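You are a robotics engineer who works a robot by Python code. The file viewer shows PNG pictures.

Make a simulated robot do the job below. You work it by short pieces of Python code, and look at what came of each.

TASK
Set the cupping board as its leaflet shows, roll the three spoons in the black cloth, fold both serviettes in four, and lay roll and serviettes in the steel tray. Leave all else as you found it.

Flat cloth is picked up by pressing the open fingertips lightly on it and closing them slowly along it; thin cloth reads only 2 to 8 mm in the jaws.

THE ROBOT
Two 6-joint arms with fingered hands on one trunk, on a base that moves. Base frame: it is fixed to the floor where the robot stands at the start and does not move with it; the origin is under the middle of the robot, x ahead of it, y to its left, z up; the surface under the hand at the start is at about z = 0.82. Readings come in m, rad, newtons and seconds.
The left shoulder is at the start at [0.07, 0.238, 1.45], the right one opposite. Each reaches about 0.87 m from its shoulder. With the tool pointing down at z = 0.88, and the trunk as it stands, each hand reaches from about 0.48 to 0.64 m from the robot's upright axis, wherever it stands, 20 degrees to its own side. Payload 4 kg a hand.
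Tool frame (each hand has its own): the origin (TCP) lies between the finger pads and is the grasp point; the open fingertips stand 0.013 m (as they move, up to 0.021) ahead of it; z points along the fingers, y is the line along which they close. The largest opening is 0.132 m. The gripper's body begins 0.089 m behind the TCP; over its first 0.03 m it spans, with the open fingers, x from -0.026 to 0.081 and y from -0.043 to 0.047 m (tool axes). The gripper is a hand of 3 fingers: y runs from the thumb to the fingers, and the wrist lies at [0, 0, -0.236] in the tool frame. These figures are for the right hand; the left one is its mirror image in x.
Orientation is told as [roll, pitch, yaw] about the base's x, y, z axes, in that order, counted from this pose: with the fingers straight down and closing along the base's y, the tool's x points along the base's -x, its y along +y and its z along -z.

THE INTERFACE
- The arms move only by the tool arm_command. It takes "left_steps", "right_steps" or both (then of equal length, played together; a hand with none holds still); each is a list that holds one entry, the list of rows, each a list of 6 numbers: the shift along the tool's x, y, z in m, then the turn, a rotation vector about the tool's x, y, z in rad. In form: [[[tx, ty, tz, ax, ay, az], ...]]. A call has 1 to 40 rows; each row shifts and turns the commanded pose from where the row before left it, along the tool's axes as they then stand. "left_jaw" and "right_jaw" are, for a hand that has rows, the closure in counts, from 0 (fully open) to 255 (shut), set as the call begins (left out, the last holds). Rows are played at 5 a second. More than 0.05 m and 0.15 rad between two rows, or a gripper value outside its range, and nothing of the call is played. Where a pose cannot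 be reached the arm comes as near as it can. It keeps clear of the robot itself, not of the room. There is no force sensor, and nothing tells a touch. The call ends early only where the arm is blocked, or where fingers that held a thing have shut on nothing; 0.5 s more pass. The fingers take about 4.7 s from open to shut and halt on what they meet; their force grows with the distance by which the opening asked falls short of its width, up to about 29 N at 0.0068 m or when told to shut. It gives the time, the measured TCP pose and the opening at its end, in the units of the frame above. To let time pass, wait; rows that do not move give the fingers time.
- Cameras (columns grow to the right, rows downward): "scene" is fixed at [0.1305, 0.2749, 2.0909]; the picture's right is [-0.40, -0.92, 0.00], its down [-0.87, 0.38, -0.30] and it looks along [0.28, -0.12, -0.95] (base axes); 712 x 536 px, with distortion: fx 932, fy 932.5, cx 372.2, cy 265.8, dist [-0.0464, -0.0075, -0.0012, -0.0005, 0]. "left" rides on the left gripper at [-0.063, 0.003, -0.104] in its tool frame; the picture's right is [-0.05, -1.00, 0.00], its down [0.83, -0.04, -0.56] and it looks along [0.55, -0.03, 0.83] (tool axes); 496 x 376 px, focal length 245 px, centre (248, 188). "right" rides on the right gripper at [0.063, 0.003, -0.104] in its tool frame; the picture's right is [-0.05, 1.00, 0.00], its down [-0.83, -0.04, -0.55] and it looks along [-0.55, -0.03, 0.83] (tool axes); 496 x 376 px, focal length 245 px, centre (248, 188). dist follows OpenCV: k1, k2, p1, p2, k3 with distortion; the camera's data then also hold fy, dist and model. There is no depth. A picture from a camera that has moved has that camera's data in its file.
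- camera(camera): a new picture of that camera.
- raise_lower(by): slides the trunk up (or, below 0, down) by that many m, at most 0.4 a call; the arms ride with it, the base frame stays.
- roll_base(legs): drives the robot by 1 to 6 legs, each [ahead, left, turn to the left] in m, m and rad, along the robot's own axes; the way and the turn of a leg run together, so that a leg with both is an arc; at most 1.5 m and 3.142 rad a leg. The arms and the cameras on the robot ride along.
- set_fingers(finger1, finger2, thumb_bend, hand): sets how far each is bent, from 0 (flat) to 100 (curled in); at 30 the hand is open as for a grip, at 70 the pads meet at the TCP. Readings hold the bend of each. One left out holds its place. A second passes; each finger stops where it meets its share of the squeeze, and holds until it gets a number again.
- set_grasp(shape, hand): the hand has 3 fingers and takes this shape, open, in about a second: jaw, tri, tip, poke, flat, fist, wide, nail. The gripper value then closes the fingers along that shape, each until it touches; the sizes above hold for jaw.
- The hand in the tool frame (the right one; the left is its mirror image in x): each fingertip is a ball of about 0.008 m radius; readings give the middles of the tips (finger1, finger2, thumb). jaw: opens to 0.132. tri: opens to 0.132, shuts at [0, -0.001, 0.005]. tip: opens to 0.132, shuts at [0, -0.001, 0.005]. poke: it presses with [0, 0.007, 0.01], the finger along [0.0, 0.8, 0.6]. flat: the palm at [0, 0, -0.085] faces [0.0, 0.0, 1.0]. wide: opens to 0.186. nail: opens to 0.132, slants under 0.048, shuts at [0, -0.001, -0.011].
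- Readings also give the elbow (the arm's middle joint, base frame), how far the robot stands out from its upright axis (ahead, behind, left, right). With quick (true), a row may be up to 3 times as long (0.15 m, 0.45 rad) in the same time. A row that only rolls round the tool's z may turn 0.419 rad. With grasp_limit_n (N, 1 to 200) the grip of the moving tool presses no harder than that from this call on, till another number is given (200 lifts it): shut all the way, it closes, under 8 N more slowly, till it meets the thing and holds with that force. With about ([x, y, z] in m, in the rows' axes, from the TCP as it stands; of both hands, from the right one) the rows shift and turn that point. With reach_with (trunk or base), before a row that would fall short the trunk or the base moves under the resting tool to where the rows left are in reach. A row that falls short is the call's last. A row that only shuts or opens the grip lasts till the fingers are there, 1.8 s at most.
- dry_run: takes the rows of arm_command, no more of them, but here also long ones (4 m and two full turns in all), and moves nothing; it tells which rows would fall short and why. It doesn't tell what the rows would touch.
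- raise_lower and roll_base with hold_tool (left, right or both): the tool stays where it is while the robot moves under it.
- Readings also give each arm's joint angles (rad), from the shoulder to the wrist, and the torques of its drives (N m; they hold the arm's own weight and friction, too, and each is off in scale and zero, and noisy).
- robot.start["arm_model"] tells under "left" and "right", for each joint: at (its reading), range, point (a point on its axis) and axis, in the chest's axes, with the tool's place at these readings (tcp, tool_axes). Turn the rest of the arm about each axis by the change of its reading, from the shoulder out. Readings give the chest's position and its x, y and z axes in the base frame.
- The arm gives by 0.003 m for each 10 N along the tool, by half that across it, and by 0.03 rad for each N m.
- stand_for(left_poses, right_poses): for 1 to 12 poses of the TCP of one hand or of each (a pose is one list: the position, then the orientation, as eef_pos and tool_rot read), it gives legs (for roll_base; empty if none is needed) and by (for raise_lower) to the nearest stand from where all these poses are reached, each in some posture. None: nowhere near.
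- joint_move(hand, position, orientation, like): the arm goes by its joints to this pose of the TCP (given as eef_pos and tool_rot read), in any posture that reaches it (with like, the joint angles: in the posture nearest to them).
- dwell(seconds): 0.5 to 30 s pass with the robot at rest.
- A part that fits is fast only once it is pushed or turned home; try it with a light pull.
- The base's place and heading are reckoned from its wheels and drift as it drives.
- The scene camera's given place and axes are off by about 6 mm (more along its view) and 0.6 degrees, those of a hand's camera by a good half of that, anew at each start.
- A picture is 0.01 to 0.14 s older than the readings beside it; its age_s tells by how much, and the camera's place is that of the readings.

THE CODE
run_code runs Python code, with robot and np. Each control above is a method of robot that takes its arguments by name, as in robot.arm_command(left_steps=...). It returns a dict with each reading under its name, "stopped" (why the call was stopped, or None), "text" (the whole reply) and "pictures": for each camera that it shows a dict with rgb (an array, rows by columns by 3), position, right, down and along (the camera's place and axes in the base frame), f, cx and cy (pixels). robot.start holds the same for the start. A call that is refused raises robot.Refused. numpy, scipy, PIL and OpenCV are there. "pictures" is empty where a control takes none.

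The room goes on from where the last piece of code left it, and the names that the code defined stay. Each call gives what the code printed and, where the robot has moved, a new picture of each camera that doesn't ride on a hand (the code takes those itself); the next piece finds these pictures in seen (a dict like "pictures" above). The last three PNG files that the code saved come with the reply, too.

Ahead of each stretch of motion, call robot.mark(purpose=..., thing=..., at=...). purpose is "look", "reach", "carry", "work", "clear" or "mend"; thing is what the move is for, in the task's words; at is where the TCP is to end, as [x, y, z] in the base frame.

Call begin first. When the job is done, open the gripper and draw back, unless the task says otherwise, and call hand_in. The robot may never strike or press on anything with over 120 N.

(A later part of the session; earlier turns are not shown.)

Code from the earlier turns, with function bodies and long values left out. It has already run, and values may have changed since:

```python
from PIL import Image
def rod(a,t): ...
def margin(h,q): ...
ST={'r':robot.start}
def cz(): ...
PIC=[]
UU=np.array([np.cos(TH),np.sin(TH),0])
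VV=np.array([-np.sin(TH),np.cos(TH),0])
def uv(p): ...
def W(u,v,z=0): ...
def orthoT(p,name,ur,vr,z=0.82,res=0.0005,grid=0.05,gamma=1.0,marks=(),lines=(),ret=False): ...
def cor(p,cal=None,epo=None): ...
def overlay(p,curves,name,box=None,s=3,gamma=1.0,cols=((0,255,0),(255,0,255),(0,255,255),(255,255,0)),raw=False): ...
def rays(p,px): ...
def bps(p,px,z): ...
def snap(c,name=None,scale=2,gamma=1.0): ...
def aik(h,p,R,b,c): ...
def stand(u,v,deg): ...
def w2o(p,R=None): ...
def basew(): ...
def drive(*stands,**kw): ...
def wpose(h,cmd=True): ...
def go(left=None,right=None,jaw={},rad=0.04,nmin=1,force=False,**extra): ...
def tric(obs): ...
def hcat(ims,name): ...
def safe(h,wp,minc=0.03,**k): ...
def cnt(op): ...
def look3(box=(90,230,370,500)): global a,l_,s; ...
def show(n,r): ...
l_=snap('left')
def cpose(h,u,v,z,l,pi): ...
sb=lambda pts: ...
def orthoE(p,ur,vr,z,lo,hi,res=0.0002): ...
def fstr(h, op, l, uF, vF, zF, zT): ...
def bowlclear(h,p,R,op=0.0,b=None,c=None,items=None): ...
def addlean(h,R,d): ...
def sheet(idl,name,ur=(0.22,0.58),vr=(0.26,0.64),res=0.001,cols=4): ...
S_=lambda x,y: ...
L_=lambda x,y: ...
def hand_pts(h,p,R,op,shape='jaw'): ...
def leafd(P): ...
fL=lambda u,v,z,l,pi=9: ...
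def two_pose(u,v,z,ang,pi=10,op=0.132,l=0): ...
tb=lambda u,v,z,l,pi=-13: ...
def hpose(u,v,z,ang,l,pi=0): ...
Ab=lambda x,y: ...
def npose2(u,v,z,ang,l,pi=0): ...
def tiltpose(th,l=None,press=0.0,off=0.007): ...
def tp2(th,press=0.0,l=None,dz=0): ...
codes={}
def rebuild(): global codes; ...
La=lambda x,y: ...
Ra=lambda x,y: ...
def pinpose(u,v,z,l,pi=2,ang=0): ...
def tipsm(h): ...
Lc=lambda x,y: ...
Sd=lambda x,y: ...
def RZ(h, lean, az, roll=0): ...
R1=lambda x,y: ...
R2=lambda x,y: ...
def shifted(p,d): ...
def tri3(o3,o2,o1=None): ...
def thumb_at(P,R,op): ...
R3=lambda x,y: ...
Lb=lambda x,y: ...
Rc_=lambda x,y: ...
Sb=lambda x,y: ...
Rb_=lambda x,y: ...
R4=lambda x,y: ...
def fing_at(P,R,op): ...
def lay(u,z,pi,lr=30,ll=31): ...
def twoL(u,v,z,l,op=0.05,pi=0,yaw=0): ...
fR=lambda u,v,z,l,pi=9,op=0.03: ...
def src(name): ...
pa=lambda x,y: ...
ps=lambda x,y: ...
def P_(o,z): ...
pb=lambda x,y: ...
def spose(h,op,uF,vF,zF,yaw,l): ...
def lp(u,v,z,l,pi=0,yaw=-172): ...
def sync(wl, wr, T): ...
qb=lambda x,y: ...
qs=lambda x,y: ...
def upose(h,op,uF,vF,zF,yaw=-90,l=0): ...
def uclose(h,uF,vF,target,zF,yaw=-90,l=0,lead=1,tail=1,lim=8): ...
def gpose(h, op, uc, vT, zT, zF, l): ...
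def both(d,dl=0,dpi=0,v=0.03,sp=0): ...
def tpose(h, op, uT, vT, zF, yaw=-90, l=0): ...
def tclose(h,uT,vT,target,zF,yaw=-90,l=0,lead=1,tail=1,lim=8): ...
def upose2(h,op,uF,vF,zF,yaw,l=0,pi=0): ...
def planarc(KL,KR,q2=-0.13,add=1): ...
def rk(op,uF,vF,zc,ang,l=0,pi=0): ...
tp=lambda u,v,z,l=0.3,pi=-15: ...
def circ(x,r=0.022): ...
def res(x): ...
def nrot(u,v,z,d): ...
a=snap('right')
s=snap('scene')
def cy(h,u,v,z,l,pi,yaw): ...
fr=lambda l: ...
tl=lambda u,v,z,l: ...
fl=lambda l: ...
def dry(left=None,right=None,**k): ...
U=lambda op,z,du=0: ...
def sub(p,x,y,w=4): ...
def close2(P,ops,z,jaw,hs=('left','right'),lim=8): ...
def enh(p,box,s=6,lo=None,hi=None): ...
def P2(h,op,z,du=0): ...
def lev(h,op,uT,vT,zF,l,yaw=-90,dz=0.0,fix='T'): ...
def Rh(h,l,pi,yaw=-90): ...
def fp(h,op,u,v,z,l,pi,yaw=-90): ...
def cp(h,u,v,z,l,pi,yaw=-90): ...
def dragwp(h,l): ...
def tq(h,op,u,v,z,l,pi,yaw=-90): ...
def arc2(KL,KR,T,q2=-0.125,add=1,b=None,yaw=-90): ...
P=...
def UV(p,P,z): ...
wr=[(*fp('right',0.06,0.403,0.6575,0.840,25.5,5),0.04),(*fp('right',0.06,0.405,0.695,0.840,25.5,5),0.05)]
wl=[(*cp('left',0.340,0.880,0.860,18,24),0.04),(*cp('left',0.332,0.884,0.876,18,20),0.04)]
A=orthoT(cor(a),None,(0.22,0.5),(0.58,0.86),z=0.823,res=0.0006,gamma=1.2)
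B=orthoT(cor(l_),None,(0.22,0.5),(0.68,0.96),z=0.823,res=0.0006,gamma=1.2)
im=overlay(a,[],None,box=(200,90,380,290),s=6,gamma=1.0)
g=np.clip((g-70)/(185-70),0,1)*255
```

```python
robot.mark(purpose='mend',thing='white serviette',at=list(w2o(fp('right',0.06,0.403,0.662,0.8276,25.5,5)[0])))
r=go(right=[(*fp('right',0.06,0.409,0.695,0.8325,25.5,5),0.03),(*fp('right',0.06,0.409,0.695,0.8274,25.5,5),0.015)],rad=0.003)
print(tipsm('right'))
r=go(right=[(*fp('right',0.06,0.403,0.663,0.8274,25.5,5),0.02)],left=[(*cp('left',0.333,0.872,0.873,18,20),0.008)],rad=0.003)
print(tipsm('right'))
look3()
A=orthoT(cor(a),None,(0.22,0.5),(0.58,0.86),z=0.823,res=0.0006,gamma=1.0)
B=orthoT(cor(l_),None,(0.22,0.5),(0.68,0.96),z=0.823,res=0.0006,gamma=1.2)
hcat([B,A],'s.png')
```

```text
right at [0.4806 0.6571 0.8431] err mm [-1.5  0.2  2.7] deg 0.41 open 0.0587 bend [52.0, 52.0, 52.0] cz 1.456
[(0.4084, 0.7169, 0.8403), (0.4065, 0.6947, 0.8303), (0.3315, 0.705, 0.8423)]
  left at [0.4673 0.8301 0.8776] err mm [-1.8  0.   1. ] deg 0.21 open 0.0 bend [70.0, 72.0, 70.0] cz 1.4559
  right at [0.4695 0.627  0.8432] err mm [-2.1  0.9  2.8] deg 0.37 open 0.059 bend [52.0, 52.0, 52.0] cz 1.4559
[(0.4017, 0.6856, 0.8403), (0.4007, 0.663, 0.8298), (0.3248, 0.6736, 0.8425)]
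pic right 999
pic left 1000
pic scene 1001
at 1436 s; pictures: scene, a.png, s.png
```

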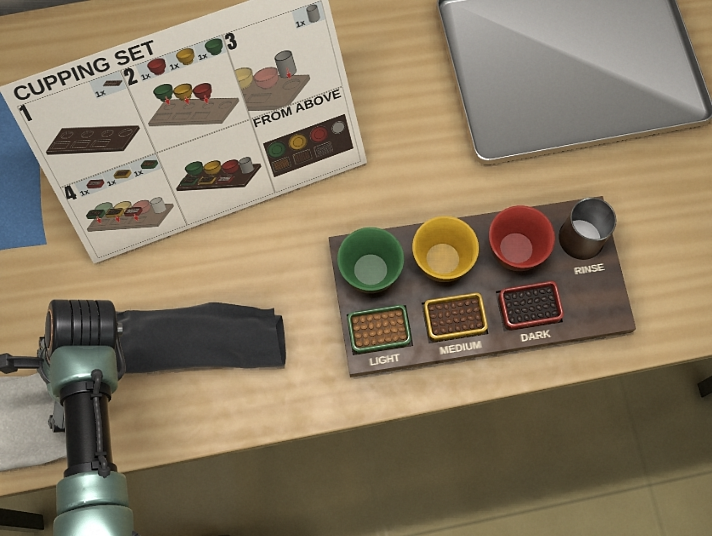

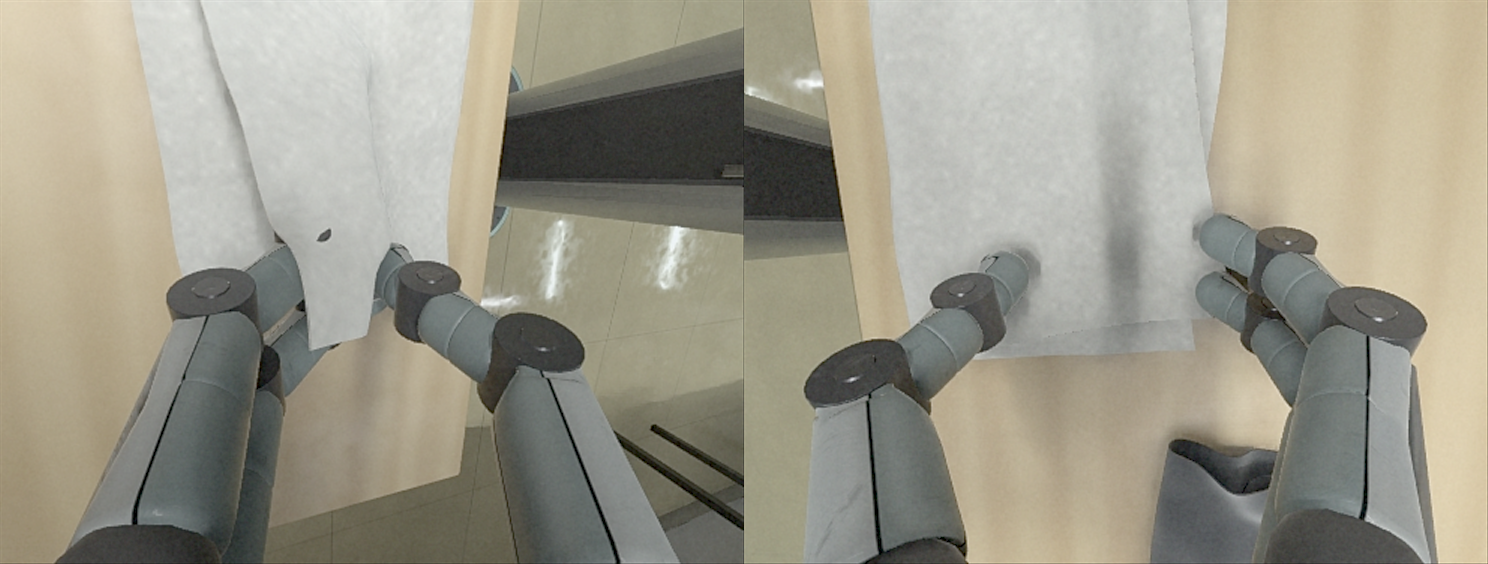

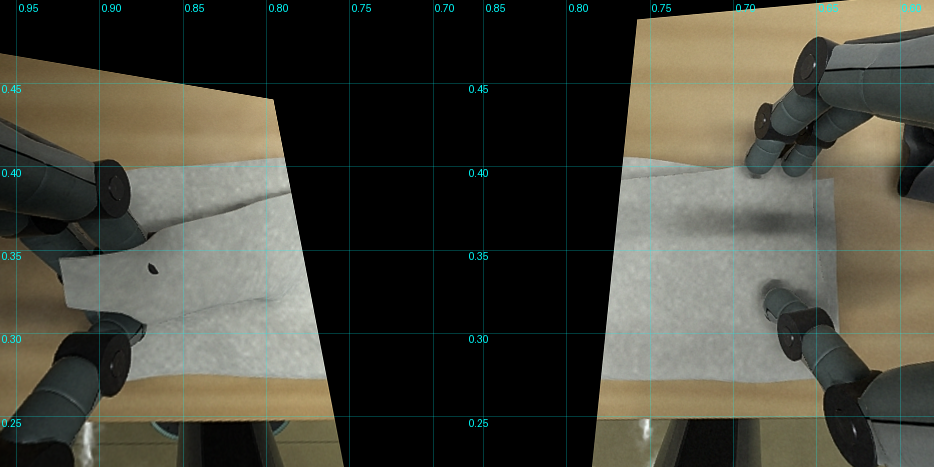

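```python
robot.mark(purpose='work',thing='white serviette',at=list(w2o(cp('left',0.352,0.889,0.843,18,28)[0])))
wl=[(*cp('left',0.344,0.882,0.861,18,24),0.04),(*cp('left',0.352,0.889,0.843,18,28),0.03)]
safe('left',wl,0.03,op=0.0,rad=0.01)
r=go(left=wl,right=[(*fp('right',0.06,0.398,0.659,0.8274,25.5,5),0.007)],rad=0.01)
print(tipsm('left'),tipsm('right'))
look3()
A=orthoT(cor(a),None,(0.22,0.5),(0.58,0.86),z=0.823,res=0.0006,gamma=1.0)
B=orthoT(cor(l_),None,(0.22,0.5),(0.68,0.96),z=0.823,res=0.0006,gamma=1.2)
hcat([B,A],'s.png')
```

```text
left rows 6 margin 0.03 leaflet (0.286, 'cam', [0.354, 0.89])
  left at [0.4892 0.8441 0.8471] err mm [-1.6 -0.   0.7] deg 0.25 open 0.0 bend [70.0, 72.0, 70.0] cz 1.4559
  right at [0.4643 0.6233 0.8432] err mm [-1.8  0.5  2.8] deg 0.42 open 0.0594 bend [52.0, 52.0, 52.0] cz 1.4559
[(0.357, 0.8771, 0.8412), (0.3502, 0.8998, 0.8372), (0.3481, 0.889, 0.8448)] [(0.3971, 0.6811, 0.8404), (0.3961, 0.6586, 0.8298), (0.3202, 0.6691, 0.8424)]
pic right 1002
pic left 1003
pic scene 1004
at 1438 s; pictures: scene, a.png, s.png
```

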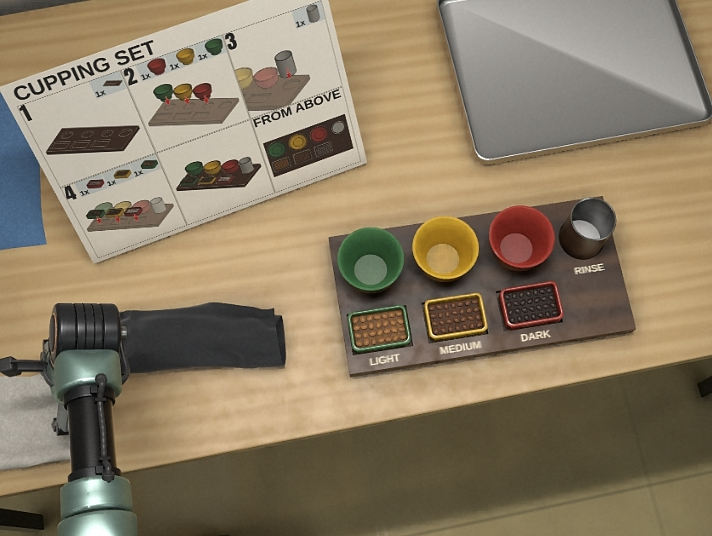

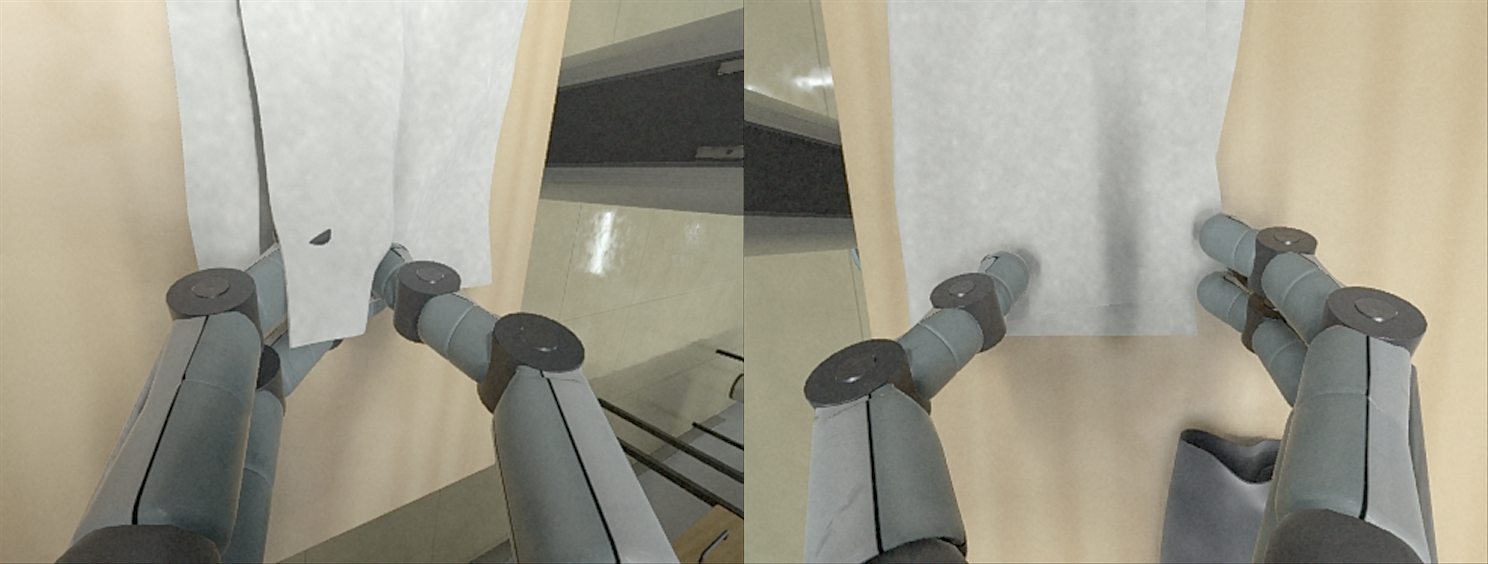

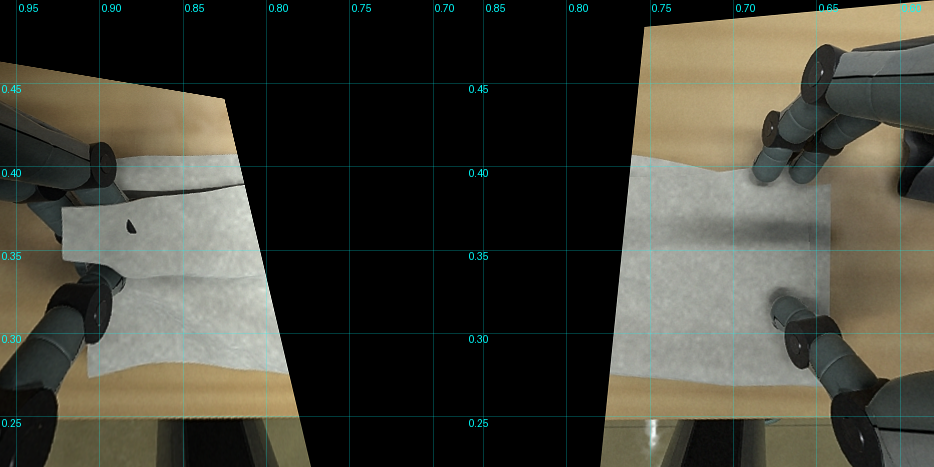

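```python
robot.mark(purpose='clear',thing='white serviette',at=list(w2o(cp('left',0.405,0.905,0.85,18,28)[0])))
r=go(left=[(*cp('left',0.354,0.887,0.847,18,28),0.006)],jaw={'left':cnt(0.024)},nmin=5)
print(tipsm('left'))
b_=snap('left')
r=go(left=[(*cp('left',0.385,0.893,0.846,18,28),0.03),(*cp('left',0.412,0.905,0.85,18,28),0.03)],rad=0.01)
look3()
hcat([overlay(k,[],None,s=1.5,gamma=0.7) for k in (b_,l_)],'a.png')
A=orthoT(cor(a),None,(0.22,0.5),(0.58,0.86),z=0.823,res=0.0006,gamma=1.0)
B=orthoT(cor(l_),None,(0.22,0.5),(0.68,0.96),z=0.823,res=0.0006,gamma=1.2)
hcat([B,A],'s.png')
```

```text
left at [0.4906 0.8422 0.8507] err mm [-1.9  0.3  0.3] deg 0.35 open 0.0255 bend [63.0, 63.0, 62.0] cz 1.4559
[(0.3717, 0.8765, 0.8409), (0.3671, 0.8988, 0.8344), (0.3334, 0.8877, 0.8564)]
pic left 1005
  left at [0.5511 0.852  0.854 ] err mm [-1.4  0.6  0.6] deg 0.35 open 0.0255 bend [63.0, 63.0, 62.0] cz 1.4559
pic right 1006
pic left 1007
pic scene 1008
at 1443 s; pictures: scene, a.png, s.png
```

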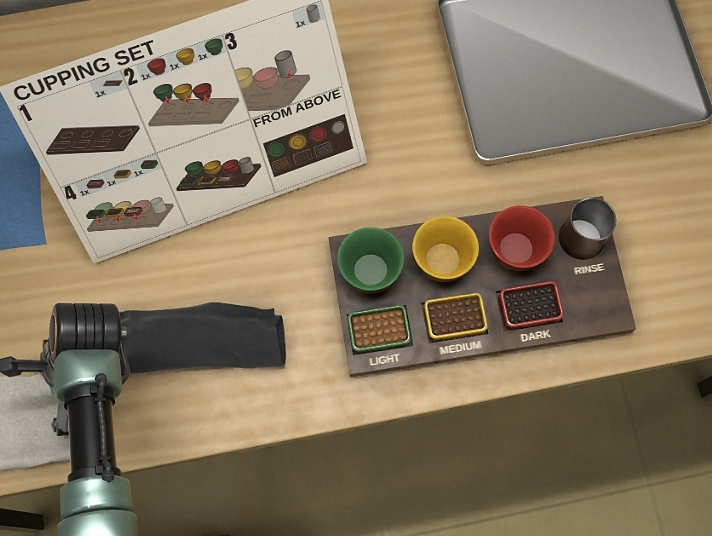

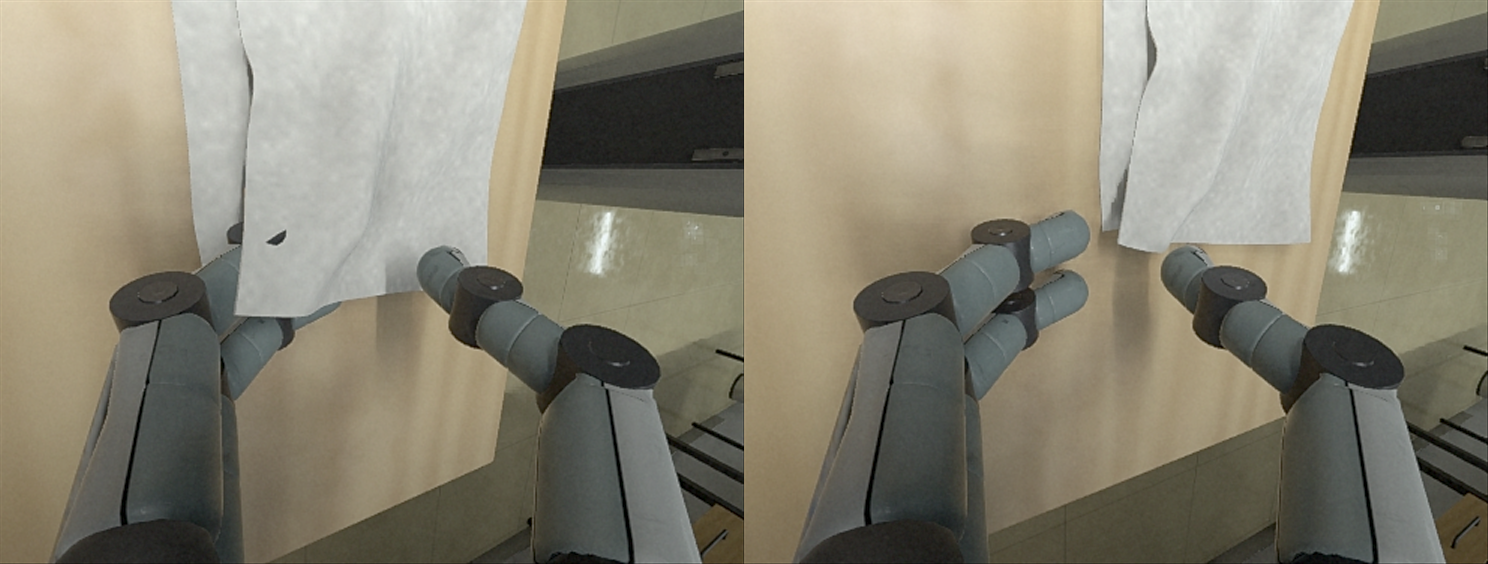

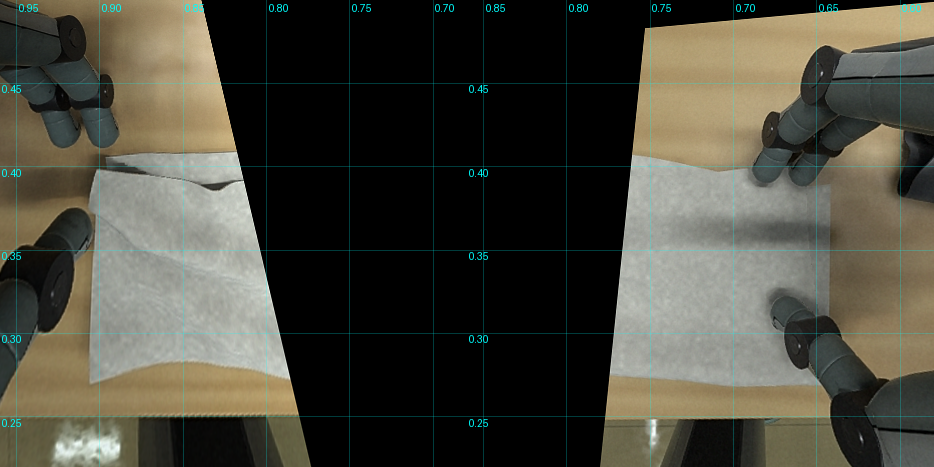

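```python
src('side_pose'); src('oriT'); src('ywp'); src('drive'); src('stand'); src('needl'); src('aik'); src('margin'); src('colclear')
ks=[k for k,c in codes.items() if 'uclose(' in c]; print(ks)
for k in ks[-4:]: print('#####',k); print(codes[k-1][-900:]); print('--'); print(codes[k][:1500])
```

```text
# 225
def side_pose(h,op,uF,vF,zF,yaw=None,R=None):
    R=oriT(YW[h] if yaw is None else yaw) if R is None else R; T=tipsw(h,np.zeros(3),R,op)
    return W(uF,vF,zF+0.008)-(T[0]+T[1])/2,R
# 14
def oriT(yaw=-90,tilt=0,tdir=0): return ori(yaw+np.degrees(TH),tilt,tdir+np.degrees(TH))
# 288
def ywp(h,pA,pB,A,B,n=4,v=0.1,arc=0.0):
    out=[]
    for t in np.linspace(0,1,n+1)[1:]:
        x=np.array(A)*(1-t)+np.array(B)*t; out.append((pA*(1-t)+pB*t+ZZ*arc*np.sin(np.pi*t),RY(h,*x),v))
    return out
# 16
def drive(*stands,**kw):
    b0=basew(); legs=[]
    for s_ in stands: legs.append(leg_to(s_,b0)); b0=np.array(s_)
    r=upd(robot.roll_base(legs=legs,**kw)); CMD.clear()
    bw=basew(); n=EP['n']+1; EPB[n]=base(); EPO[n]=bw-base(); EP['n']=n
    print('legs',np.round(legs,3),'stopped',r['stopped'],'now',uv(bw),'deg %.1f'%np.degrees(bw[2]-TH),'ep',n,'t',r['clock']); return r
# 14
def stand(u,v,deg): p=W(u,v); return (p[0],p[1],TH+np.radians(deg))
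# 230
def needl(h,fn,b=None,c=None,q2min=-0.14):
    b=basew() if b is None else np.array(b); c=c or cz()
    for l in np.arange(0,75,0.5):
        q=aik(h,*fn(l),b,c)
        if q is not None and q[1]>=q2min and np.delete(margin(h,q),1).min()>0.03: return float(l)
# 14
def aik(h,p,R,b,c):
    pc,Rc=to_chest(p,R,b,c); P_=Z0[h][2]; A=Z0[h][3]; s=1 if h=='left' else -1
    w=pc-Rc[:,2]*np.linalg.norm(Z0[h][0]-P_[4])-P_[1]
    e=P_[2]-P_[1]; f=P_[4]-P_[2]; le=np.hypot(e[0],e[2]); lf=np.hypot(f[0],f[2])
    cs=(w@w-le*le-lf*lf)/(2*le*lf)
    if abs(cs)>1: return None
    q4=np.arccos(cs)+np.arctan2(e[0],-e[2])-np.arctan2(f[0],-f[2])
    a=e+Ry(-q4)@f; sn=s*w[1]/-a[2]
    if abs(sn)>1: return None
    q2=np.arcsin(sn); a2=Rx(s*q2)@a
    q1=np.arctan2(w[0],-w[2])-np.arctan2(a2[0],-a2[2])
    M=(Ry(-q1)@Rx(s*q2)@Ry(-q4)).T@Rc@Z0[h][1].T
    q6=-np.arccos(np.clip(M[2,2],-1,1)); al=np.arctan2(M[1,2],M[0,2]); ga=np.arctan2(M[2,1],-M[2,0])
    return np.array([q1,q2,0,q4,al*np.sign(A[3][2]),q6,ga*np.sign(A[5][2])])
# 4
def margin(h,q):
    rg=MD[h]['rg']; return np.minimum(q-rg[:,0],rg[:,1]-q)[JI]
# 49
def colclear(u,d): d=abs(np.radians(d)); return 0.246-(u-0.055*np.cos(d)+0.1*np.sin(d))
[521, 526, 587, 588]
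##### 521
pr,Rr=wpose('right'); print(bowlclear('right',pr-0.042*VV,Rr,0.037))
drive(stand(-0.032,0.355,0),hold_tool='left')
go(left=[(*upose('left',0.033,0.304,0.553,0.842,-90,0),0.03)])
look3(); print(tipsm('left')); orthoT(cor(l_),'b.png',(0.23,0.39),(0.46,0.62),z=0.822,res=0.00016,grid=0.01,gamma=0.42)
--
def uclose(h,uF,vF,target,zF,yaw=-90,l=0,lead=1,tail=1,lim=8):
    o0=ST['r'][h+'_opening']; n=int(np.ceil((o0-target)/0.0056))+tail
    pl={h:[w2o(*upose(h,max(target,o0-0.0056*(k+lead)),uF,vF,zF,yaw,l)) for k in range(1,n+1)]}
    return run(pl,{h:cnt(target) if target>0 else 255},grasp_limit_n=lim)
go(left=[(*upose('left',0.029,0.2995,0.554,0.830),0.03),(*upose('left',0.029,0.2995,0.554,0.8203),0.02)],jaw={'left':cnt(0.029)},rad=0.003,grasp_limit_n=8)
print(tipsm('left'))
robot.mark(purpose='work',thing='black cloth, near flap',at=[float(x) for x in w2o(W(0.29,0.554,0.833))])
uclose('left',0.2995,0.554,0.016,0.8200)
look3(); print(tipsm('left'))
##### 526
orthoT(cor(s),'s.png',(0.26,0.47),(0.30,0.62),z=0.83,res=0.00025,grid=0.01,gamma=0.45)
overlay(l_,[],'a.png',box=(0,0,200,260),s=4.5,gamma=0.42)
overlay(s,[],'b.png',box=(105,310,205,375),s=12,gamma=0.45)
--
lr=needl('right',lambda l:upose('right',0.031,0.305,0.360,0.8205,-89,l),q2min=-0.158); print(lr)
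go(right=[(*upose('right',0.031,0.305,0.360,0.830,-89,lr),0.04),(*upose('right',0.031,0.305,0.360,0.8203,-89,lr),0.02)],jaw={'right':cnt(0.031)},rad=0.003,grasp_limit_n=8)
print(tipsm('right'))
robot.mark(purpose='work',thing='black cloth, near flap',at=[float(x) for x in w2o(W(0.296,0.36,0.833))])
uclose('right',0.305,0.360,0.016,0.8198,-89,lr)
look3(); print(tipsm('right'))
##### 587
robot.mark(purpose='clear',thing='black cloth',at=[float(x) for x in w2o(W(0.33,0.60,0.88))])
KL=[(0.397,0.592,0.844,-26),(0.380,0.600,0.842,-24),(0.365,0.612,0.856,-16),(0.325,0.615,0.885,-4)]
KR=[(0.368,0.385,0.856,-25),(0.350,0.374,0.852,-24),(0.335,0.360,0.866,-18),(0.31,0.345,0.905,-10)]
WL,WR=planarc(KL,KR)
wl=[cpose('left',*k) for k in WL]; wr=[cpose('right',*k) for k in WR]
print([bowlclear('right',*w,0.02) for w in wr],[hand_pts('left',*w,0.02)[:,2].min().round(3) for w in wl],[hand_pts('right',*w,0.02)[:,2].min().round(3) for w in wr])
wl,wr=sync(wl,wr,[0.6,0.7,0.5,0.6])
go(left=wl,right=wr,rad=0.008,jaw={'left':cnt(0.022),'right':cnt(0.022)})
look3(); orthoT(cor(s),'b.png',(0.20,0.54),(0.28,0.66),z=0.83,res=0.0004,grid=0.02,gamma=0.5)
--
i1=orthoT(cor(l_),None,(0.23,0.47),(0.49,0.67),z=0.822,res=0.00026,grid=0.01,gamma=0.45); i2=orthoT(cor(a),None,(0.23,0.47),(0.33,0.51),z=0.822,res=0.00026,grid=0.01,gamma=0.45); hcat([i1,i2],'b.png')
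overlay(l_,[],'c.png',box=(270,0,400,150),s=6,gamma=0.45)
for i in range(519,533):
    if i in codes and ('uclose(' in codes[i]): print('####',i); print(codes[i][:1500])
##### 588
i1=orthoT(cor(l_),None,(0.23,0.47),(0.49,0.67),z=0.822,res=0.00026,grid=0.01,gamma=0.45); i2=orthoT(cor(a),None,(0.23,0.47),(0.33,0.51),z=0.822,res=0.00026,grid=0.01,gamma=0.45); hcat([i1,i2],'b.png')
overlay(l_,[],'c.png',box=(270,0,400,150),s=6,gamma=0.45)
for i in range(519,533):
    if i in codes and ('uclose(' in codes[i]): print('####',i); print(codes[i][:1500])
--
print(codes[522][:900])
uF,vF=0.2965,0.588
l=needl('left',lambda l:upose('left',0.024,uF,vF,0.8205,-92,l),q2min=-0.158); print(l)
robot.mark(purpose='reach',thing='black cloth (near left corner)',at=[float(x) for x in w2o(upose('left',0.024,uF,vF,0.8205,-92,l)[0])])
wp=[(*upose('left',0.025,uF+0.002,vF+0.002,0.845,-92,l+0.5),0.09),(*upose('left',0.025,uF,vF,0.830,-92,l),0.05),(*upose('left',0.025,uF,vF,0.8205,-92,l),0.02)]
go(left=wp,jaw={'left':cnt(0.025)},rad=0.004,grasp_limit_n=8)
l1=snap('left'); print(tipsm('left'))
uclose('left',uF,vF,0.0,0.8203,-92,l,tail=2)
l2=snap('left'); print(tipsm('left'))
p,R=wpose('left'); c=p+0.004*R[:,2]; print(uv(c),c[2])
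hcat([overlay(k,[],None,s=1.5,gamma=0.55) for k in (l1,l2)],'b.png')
at 1443 s; pictures: none, as the robot has not moved
```

```python
def sp2(h,u,v,z,pi,l=0,yaw=-180):
    R=Rh(h,l,pi,yaw); return W(u,v,z)-0.004*R[:,2],R
for pi in (0,20):
    R=Rh('left',0,pi,-180); print(pi,'y',np.round([R[:,1]@UU,R[:,1]@VV,R[2,1]],2),'z',np.round([R[:,2]@UU,R[:,2]@VV,R[2,2]],2))
R=Rh('left',20,0,-180); print('l20 z',np.round([R[:,2]@UU,R[:,2]@VV,R[2,2]],2))
K=[(0.335,0.885,0.829,0),(0.335,0.86,0.89,0),(0.335,0.775,0.945,0),(0.335,0.70,0.89,10),(0.335,0.675,0.845,15)]
for st in [(-0.04,0.776,-45),(-0.04,0.776,-55),(-0.04,0.70,-35),(-0.04,0.62,-25),(-0.04,0.55,-15),(-0.04,0.47,0),(-0.04,0.42,0),(-0.04,0.62,-35),(-0.04,0.70,-45),(-0.08,0.70,-40)]:
    out=[]
    for k in K:
        q=aik('left',*sp2('left',*k),np.array(stand(*st)),cz())
        out.append(None if q is None else (round(float(q[1]),2),round(float(np.delete(margin('left',q),1).min()),2)))
    print(st,out)
```

```text
0 y [ 0. -1.  0.] z [ 0.  0. -1.]
20 y [ 0.   -0.94 -0.34] z [-0.    0.34 -0.94]
l20 z [-0.34  0.   -0.94]
(-0.04, 0.776, -45) [(0.44, 0.46), (0.5, 0.4), (0.18, 0.27), (-0.21, 0.28), (-0.25, 0.37)]
(-0.04, 0.776, -55) [(0.59, 0.26), (0.75, 0.19), (0.54, 0.22), (0.01, 0.25), (-0.08, 0.32)]
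(-0.04, 0.7, -35) [(0.52, 0.49), (0.6, 0.43), (0.26, 0.29), (-0.23, 0.32), (-0.28, 0.42)]
(-0.04, 0.62, -25) [(0.6, 0.57), (0.7, 0.51), (0.39, 0.33), (-0.18, 0.34), (-0.27, 0.46)]
(-0.04, 0.55, -15) [(0.6, 0.72), (0.69, 0.62), (0.43, 0.31), (-0.14, 0.36), (-0.25, 0.5)]
(-0.04, 0.47, 0) [(0.46, 0.67), (0.5, 0.49), (0.28, 0.23), (-0.17, 0.39), (-0.27, 0.56)]
(-0.04, 0.42, 0) [(0.55, 0.72), (0.62, 0.57), (0.48, 0.31), (0.0, 0.37), (-0.13, 0.53)]
(-0.04, 0.62, -35) [(0.78, 0.32), (1.03, 0.19), (0.82, 0.26), (0.04, 0.32), (-0.1, 0.41)]
(-0.04, 0.7, -45) [(0.68, 0.27), (0.88, 0.18), (0.64, 0.22), (-0.01, 0.29), (-0.11, 0.36)]
(-0.08, 0.7, -40) [(0.66, 0.47), (0.81, 0.41), (0.55, 0.34), (-0.01, 0.27), (-0.11, 0.36)]
at 1443 s; pictures: none, as the robot has not moved
```

```python
r=ST['r']; print([ (k,r[k]) for k in r if 'stand' in k or 'behind' in k or 'out' in k or 'elbow' in k])
print(r['text'][-900:])
ids=[i for i in range(960,1009) if i in PIC and PIC[i]['cam']=='left']
print(ids)
ims=[overlay(PIC[i],[],None,s=1.0,gamma=0.6) for i in ids[-18::3]]
o=Image.new('RGB',(496*3,376*2))
for k,i in enumerate(ims): o.paste(i,((k%3)*496,(k//3)*376))
o.save('b.png'); print(ids[-18::3])
```

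```text
[('left_elbow', [0.395, 0.963, 1.217]), ('right_elbow', [0.16, 0.558, 1.138]), ("left joints allow a turn about the tool's z of", [2.967, -2.967]), ('stands out', [0.61, 0.26, 0.3, 0.3])]
oint angles: [0.639, -0.051, 0.0, 0.489, 0.29, -1.592, 0.058]
left_joint torques: [19.68, -1.42, -0.19, 4.8, 0.18, -0.16, 0.13]
left_elbow: [0.395, 0.963, 1.217]
right_eef_pos: [0.4639, 0.6234, 0.8429]
right_tool_rot: [-0.091, 0.445, -1.752]
right_opening: 0.059
right_shape: jaw
right_bend: [52.0, 52.0, 52.0]
right_fingertips: [[0.012, 0.0381, 0.0055], [-0.0129, 0.0379, 0.0053], [-0.0005, -0.0388, 0.0041]]
right_joint angles: [0.035, -0.077, 0.0, 1.372, 0.372, -1.489, -0.026]
right_joint torques: [7.1, -1.8, 0.05, 4.58, 0.23, -0.28, 0.04]
right_elbow: [0.16, 0.558, 1.138]
left joints allow a turn about the tool's z of: [2.967, -2.967]
trunk travel left (down, up): [-0.902, 0.038]
robot x, y, heading: [0.0838, 0.7875, -0.146]
stands out: [0.61, 0.26, 0.3, 0.3]
chest position: [0.0848, 0.7843, 1.4559]
chest axes: [[0.9894, -0.145, -0.0023], [0.145, 0.9894, -0.0001], [0.0023, -0.0003, 1.0]]
[]
[]
at 1443 s; pictures: b.png
```

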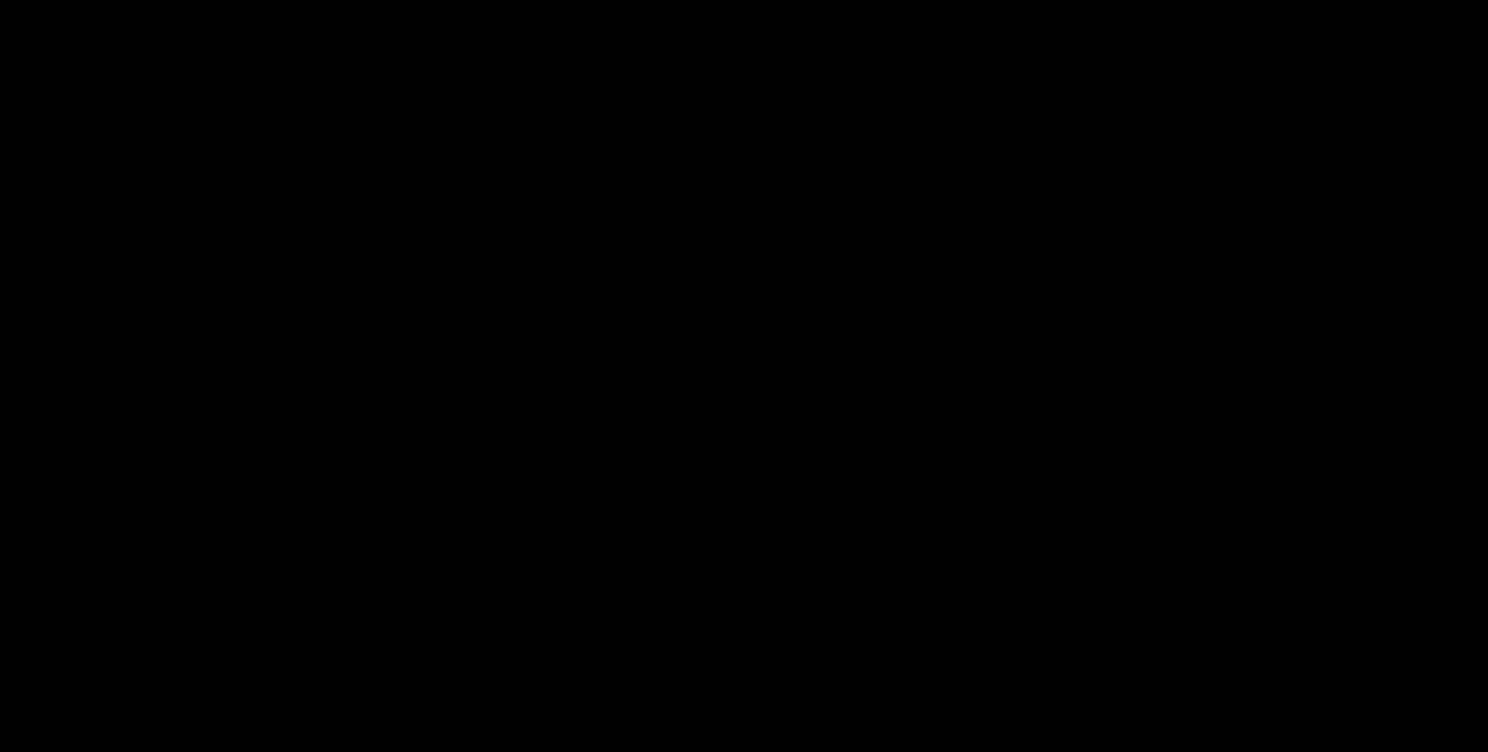

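```python
print(type(PIC),len(PIC))
ids=[i for i in range(930,len(PIC)) if PIC[i]['cam']=='left']
print(ids)
sel=ids[::max(1,len(ids)//9)][:9]
ims=[overlay(PIC[i],[],None,s=1.0,gamma=0.6) for i in sel]
o=Image.new('RGB',(496*3,376*3))
for k,i in enumerate(ims): o.paste(i,((k%3)*496,(k//3)*376))
o.save('b.png'); print(sel)
```

```text
<class 'list'> 1009
[932, 934, 936, 938, 941, 943, 945, 947, 950, 953, 956, 959, 962, 965, 968, 970, 972, 975, 978, 981, 984, 988, 991, 994, 997, 1000, 1003, 1005, 1007]
[932, 938, 945, 953, 962, 970, 978, 988, 997]
at 1443 s; pictures: b.png
```

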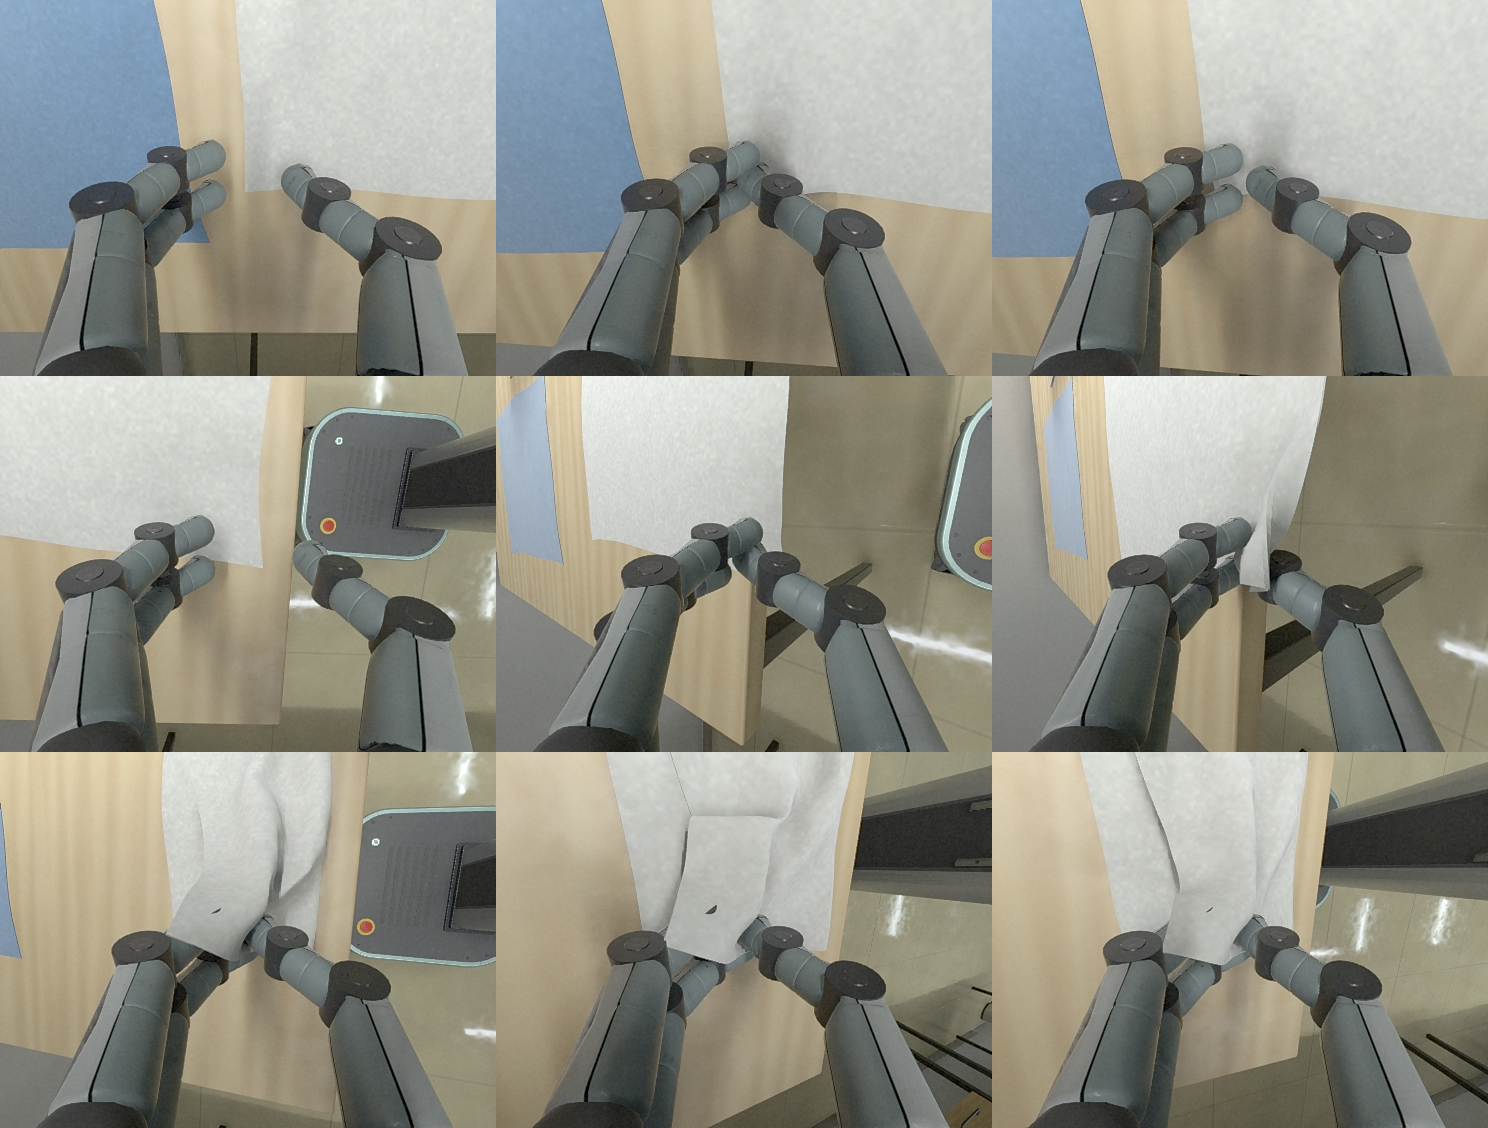

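```python
print(UV(PIC[997],[(435,284),(411,287)],0.0),UV(PIC[1007],[(475,302),(450,305)],0.0),UV(PIC[953],[(172,357)],0.0),UV(PIC[932],[(254,335)],0.0),UV(PIC[970],[(428,195)],0.0))
```

```text
[(-1.608, 2.001), (-1.33, 1.965)] [(-3.841, 3.207), (-2.96, 2.927)] [(0.574, 1.901)] [(0.584, 2.07)] [(0.272, 0.992)]
at 1443 s; pictures: none, as the robot has not moved
```

```python
robot.mark(purpose='reach',thing='white serviette (left end)',at=[float(x) for x in w2o(W(0.335,0.89,0.83))])
def lft(yaw,t,pi=0): return rod(UU,np.radians(-t))@Rh('left',0,pi,yaw)
wl=[(W(0.405,0.912,0.885),lft(-100,20,18),0.08),(W(0.365,0.905,0.915),lft(-135,20,0),0.1)]
wr=[(*fp('right',0.06,0.398,0.659,0.85,25.5,5),0.05),(*fp('right',0.06,0.36,0.62,0.93,20,0),0.12)]
safe('left',wl,0.03,op=0.03,rad=0.02); safe('right',wr,0.03,op=0.06,rad=0.02)
r=go(left=wl,right=wr,rad=0.02,jaw={'left':cnt(0.04)})
look3()
A=orthoT(cor(a),None,(0.22,0.5),(0.58,0.96),z=0.823,res=0.0006,gamma=1.0)
B=orthoT(cor(l_),None,(0.22,0.5),(0.58,0.96),z=0.823,res=0.0006,gamma=1.2)
hcat([B,A],'s.png')
```

```text
left rows 11 margin 0.08 leaflet (0.274, 'cam', [0.413, 0.907])
right rows 7 margin 0.10 leaflet (0.113, 'f1', [0.361, 0.668])
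  left at [0.501  0.8573 0.9162] err mm [-3.   0.2  1.2] deg 0.22 open 0.0409 bend [58.0, 58.0, 57.0] cz 1.4559
  right at [0.4195 0.5908 0.9406] err mm [-2.6  0.1  1.8] deg 0.27 open 0.0594 bend [52.0, 52.0, 52.0] cz 1.4559
pic right 1009
pic left 1010
pic scene 1011
at 1446 s; pictures: scene, a.png, s.png
```

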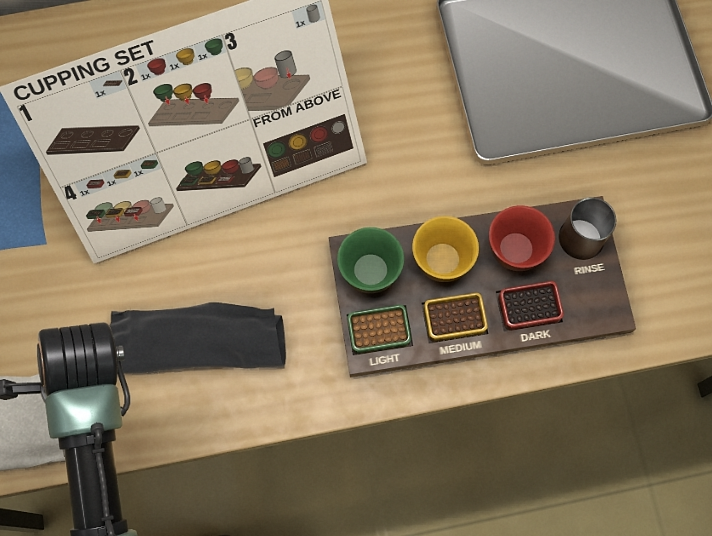

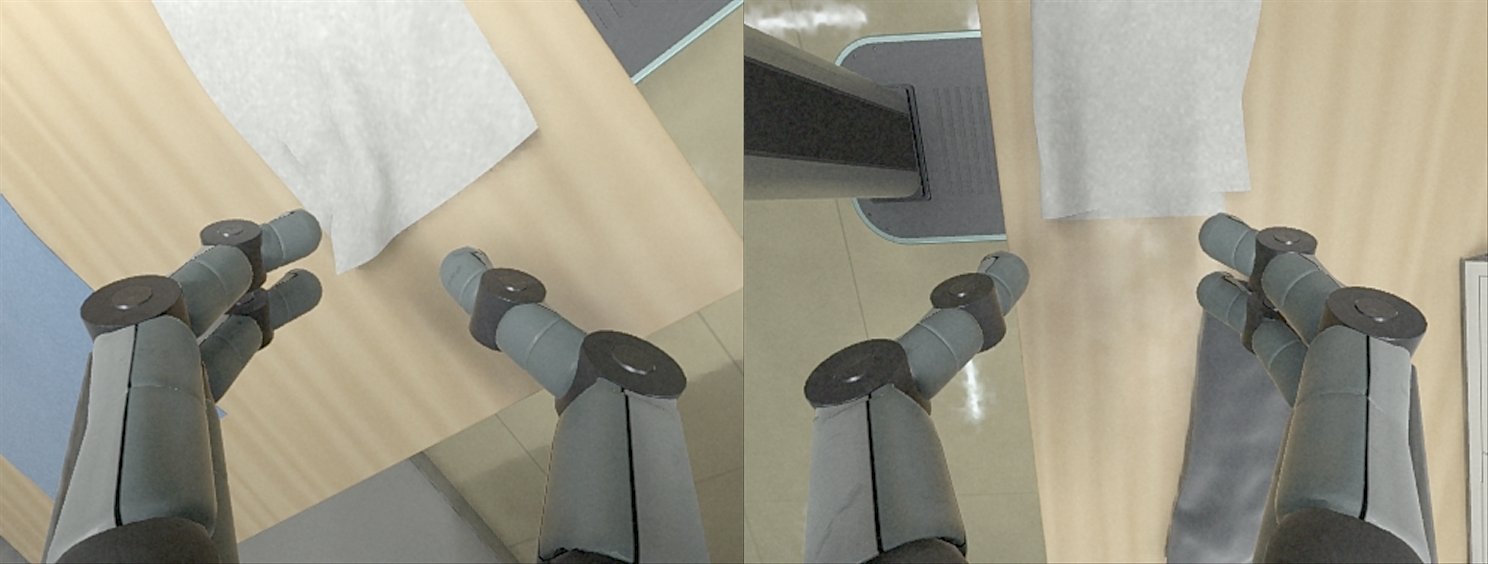

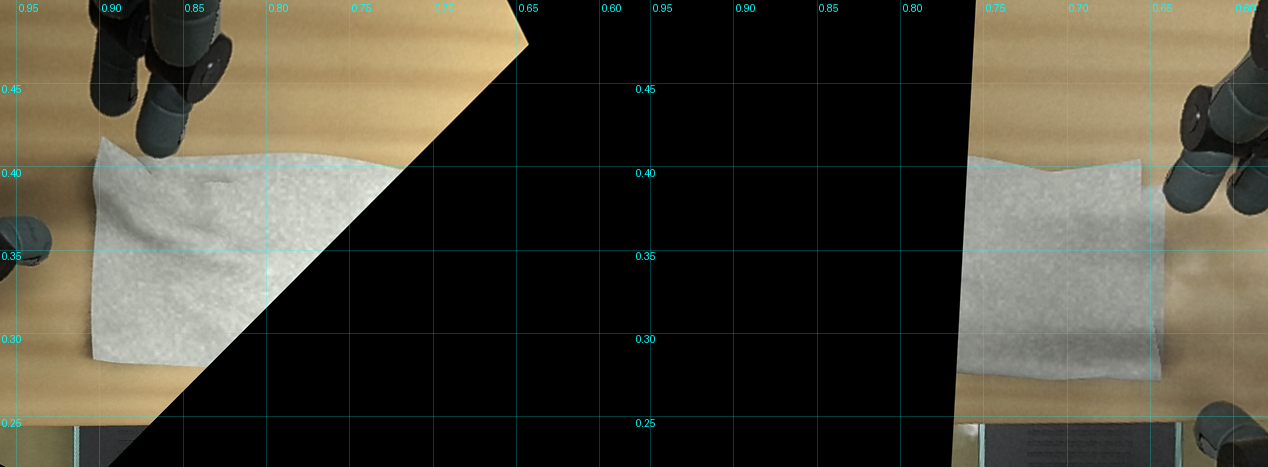

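```python
src('tric'); src('show')
show(tric([(PIC[1007],(1119/1.5-496,246/1.5)),(PIC[1010],(338/1.5,275/1.5))])) if False else None
def tri2(*obs):
    A=np.zeros((3,3)); b=np.zeros(3); L=[]
    for p,px in obs:
        o,r=rays(p,[px]); r=r[0]; M=np.eye(3)-np.outer(r,r); A+=M; b+=M@o; L.append((o,M))
    X=np.linalg.solve(A,b); return (*np.round(uv(X),4).tolist(),round(float(X[2]),4)),[round(float(np.linalg.norm(M@(X-o)))*1000,1) for o,M in L]
print(tri2((PIC[1007],((1119-744)/1.5,246/1.5)),(PIC[1010],(338/1.5,275/1.5))))
print(tri2((PIC[1007],((1310-744)/1.5,243/1.5)),(PIC[1010],(538/1.5,129/1.5))))
st=stand(-0.04,0.75,-52)
for t in np.linspace(0,1,5):
    b=basew()*(1-t)+np.array(st)*t; q=aik('left',*wpose('left'),b,cz()); print(q.round(2),margin('left',q).min().round(2))
for k in K:
    q=aik('left',*sp2('left',*k),np.array(st),cz()); print(k,q.round(2))
drive(st,hold_tool='left')
look3()
B=orthoT(cor(l_),None,(0.22,0.5),(0.58,0.96),z=0.823,res=0.0006,gamma=1.2)
A=orthoT(cor(s),None,(0.22,0.5),(0.58,0.96),z=0.823,res=0.0006,gamma=1.2)
hcat([B,A],'s.png')
```

```text
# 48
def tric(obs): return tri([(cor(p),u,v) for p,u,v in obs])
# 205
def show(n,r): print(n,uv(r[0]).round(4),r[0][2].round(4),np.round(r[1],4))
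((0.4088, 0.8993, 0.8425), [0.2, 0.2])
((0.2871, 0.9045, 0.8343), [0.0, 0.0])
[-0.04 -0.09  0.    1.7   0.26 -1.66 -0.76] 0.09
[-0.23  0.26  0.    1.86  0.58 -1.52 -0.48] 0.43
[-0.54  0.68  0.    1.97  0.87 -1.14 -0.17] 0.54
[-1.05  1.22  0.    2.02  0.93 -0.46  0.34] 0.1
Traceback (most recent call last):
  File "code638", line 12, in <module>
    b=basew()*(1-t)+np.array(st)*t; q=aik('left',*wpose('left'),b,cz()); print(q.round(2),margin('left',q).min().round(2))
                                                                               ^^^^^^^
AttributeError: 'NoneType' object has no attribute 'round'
at 1446 s; pictures: none, as the robot has not moved
```

```python
K=[(0.345,0.885,0.829,0),(0.345,0.86,0.89,0),(0.342,0.775,0.945,0),(0.338,0.70,0.89,10),(0.335,0.675,0.845,15)]
for st_ in [(-0.04,0.42,0),(-0.04,0.47,-8),(-0.04,0.54,-20),(-0.06,0.62,-33),(-0.1,0.62,-30),(-0.1,0.70,-38),(-0.1,0.776,-45)]:
    st=np.array(stand(*st_)); o=[]
    for t in np.linspace(0,1,5):
        b=basew()*(1-t)+st*t; q=aik('left',*wpose('left'),b,cz()); o.append(None if q is None else float(margin('left',q).min().round(2)))
    out=[]
    for k in K:
        q=aik('left',*sp2('left',*k),st,cz())
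        out.append(None if q is None else (round(float(q[1]),2),round(float(np.delete(margin('left',q),1).min()),2)))
    print(st_,o,out)
```

```text
(-0.04, 0.42, 0) [0.09, 0.37, 0.45, 0.53, 0.55] [(0.54, 0.72), (0.6, 0.55), (0.47, 0.3), (0.0, 0.37), (-0.13, 0.53)]
(-0.04, 0.47, -8) [0.09, 0.39, 0.51, 0.67, 0.78] [(0.63, 0.78), (0.73, 0.65), (0.56, 0.36), (0.01, 0.35), (-0.14, 0.5)]
(-0.04, 0.54, -20) [0.09, 0.41, 0.62, 0.65, 0.27] [(0.73, 0.61), (0.89, 0.52), (0.69, 0.38), (0.01, 0.33), (-0.14, 0.46)]
(-0.06, 0.62, -33) [0.09, 0.42, 0.67, 0.42, None] [(0.77, 0.45), (0.98, 0.34), (0.76, 0.33), (0.05, 0.3), (-0.09, 0.4)]
(-0.1, 0.62, -30) [0.09, 0.4, 0.63, 0.65, 0.19] [(0.71, 0.65), (0.85, 0.58), (0.64, 0.43), (0.05, 0.28), (-0.08, 0.4)]
(-0.1, 0.7, -38) [0.09, 0.38, 0.66, 0.56, None] [(0.65, 0.59), (0.78, 0.55), (0.52, 0.36), (-0.0, 0.26), (-0.11, 0.37)]
(-0.1, 0.776, -45) [0.09, 0.36, 0.64, 0.54, -0.02] [(0.57, 0.6), (0.66, 0.53), (0.4, 0.29), (-0.04, 0.25), (-0.12, 0.35)]
at 1446 s; pictures: none, as the robot has not moved
```

```python
drive(stand(-0.09,0.61,-29),hold_tool='left')
look3()
B=orthoT(cor(l_),None,(0.22,0.5),(0.58,0.96),z=0.823,res=0.0006,gamma=1.2)
A=orthoT(cor(s),None,(0.22,0.5),(0.58,0.96),z=0.823,res=0.0006,gamma=1.2)
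hcat([B,A],'s.png')
B0=orthoT(cor(PIC[1010]),None,(0.22,0.5),(0.58,0.96),z=0.823,res=0.0006,gamma=1.2)
print(uv(wpose('left')[0]),wpose('left')[0][2])
```

```text
legs [[-0.006 -0.175 -0.504]] stopped None now [-0.0921  0.6063] deg -28.8 ep 45 t 1450.9
pic right 1012
pic left 1013
pic scene 1014
[0.3622 0.9039] 0.9159
at 1451 s; pictures: scene, a.png, s.png
```

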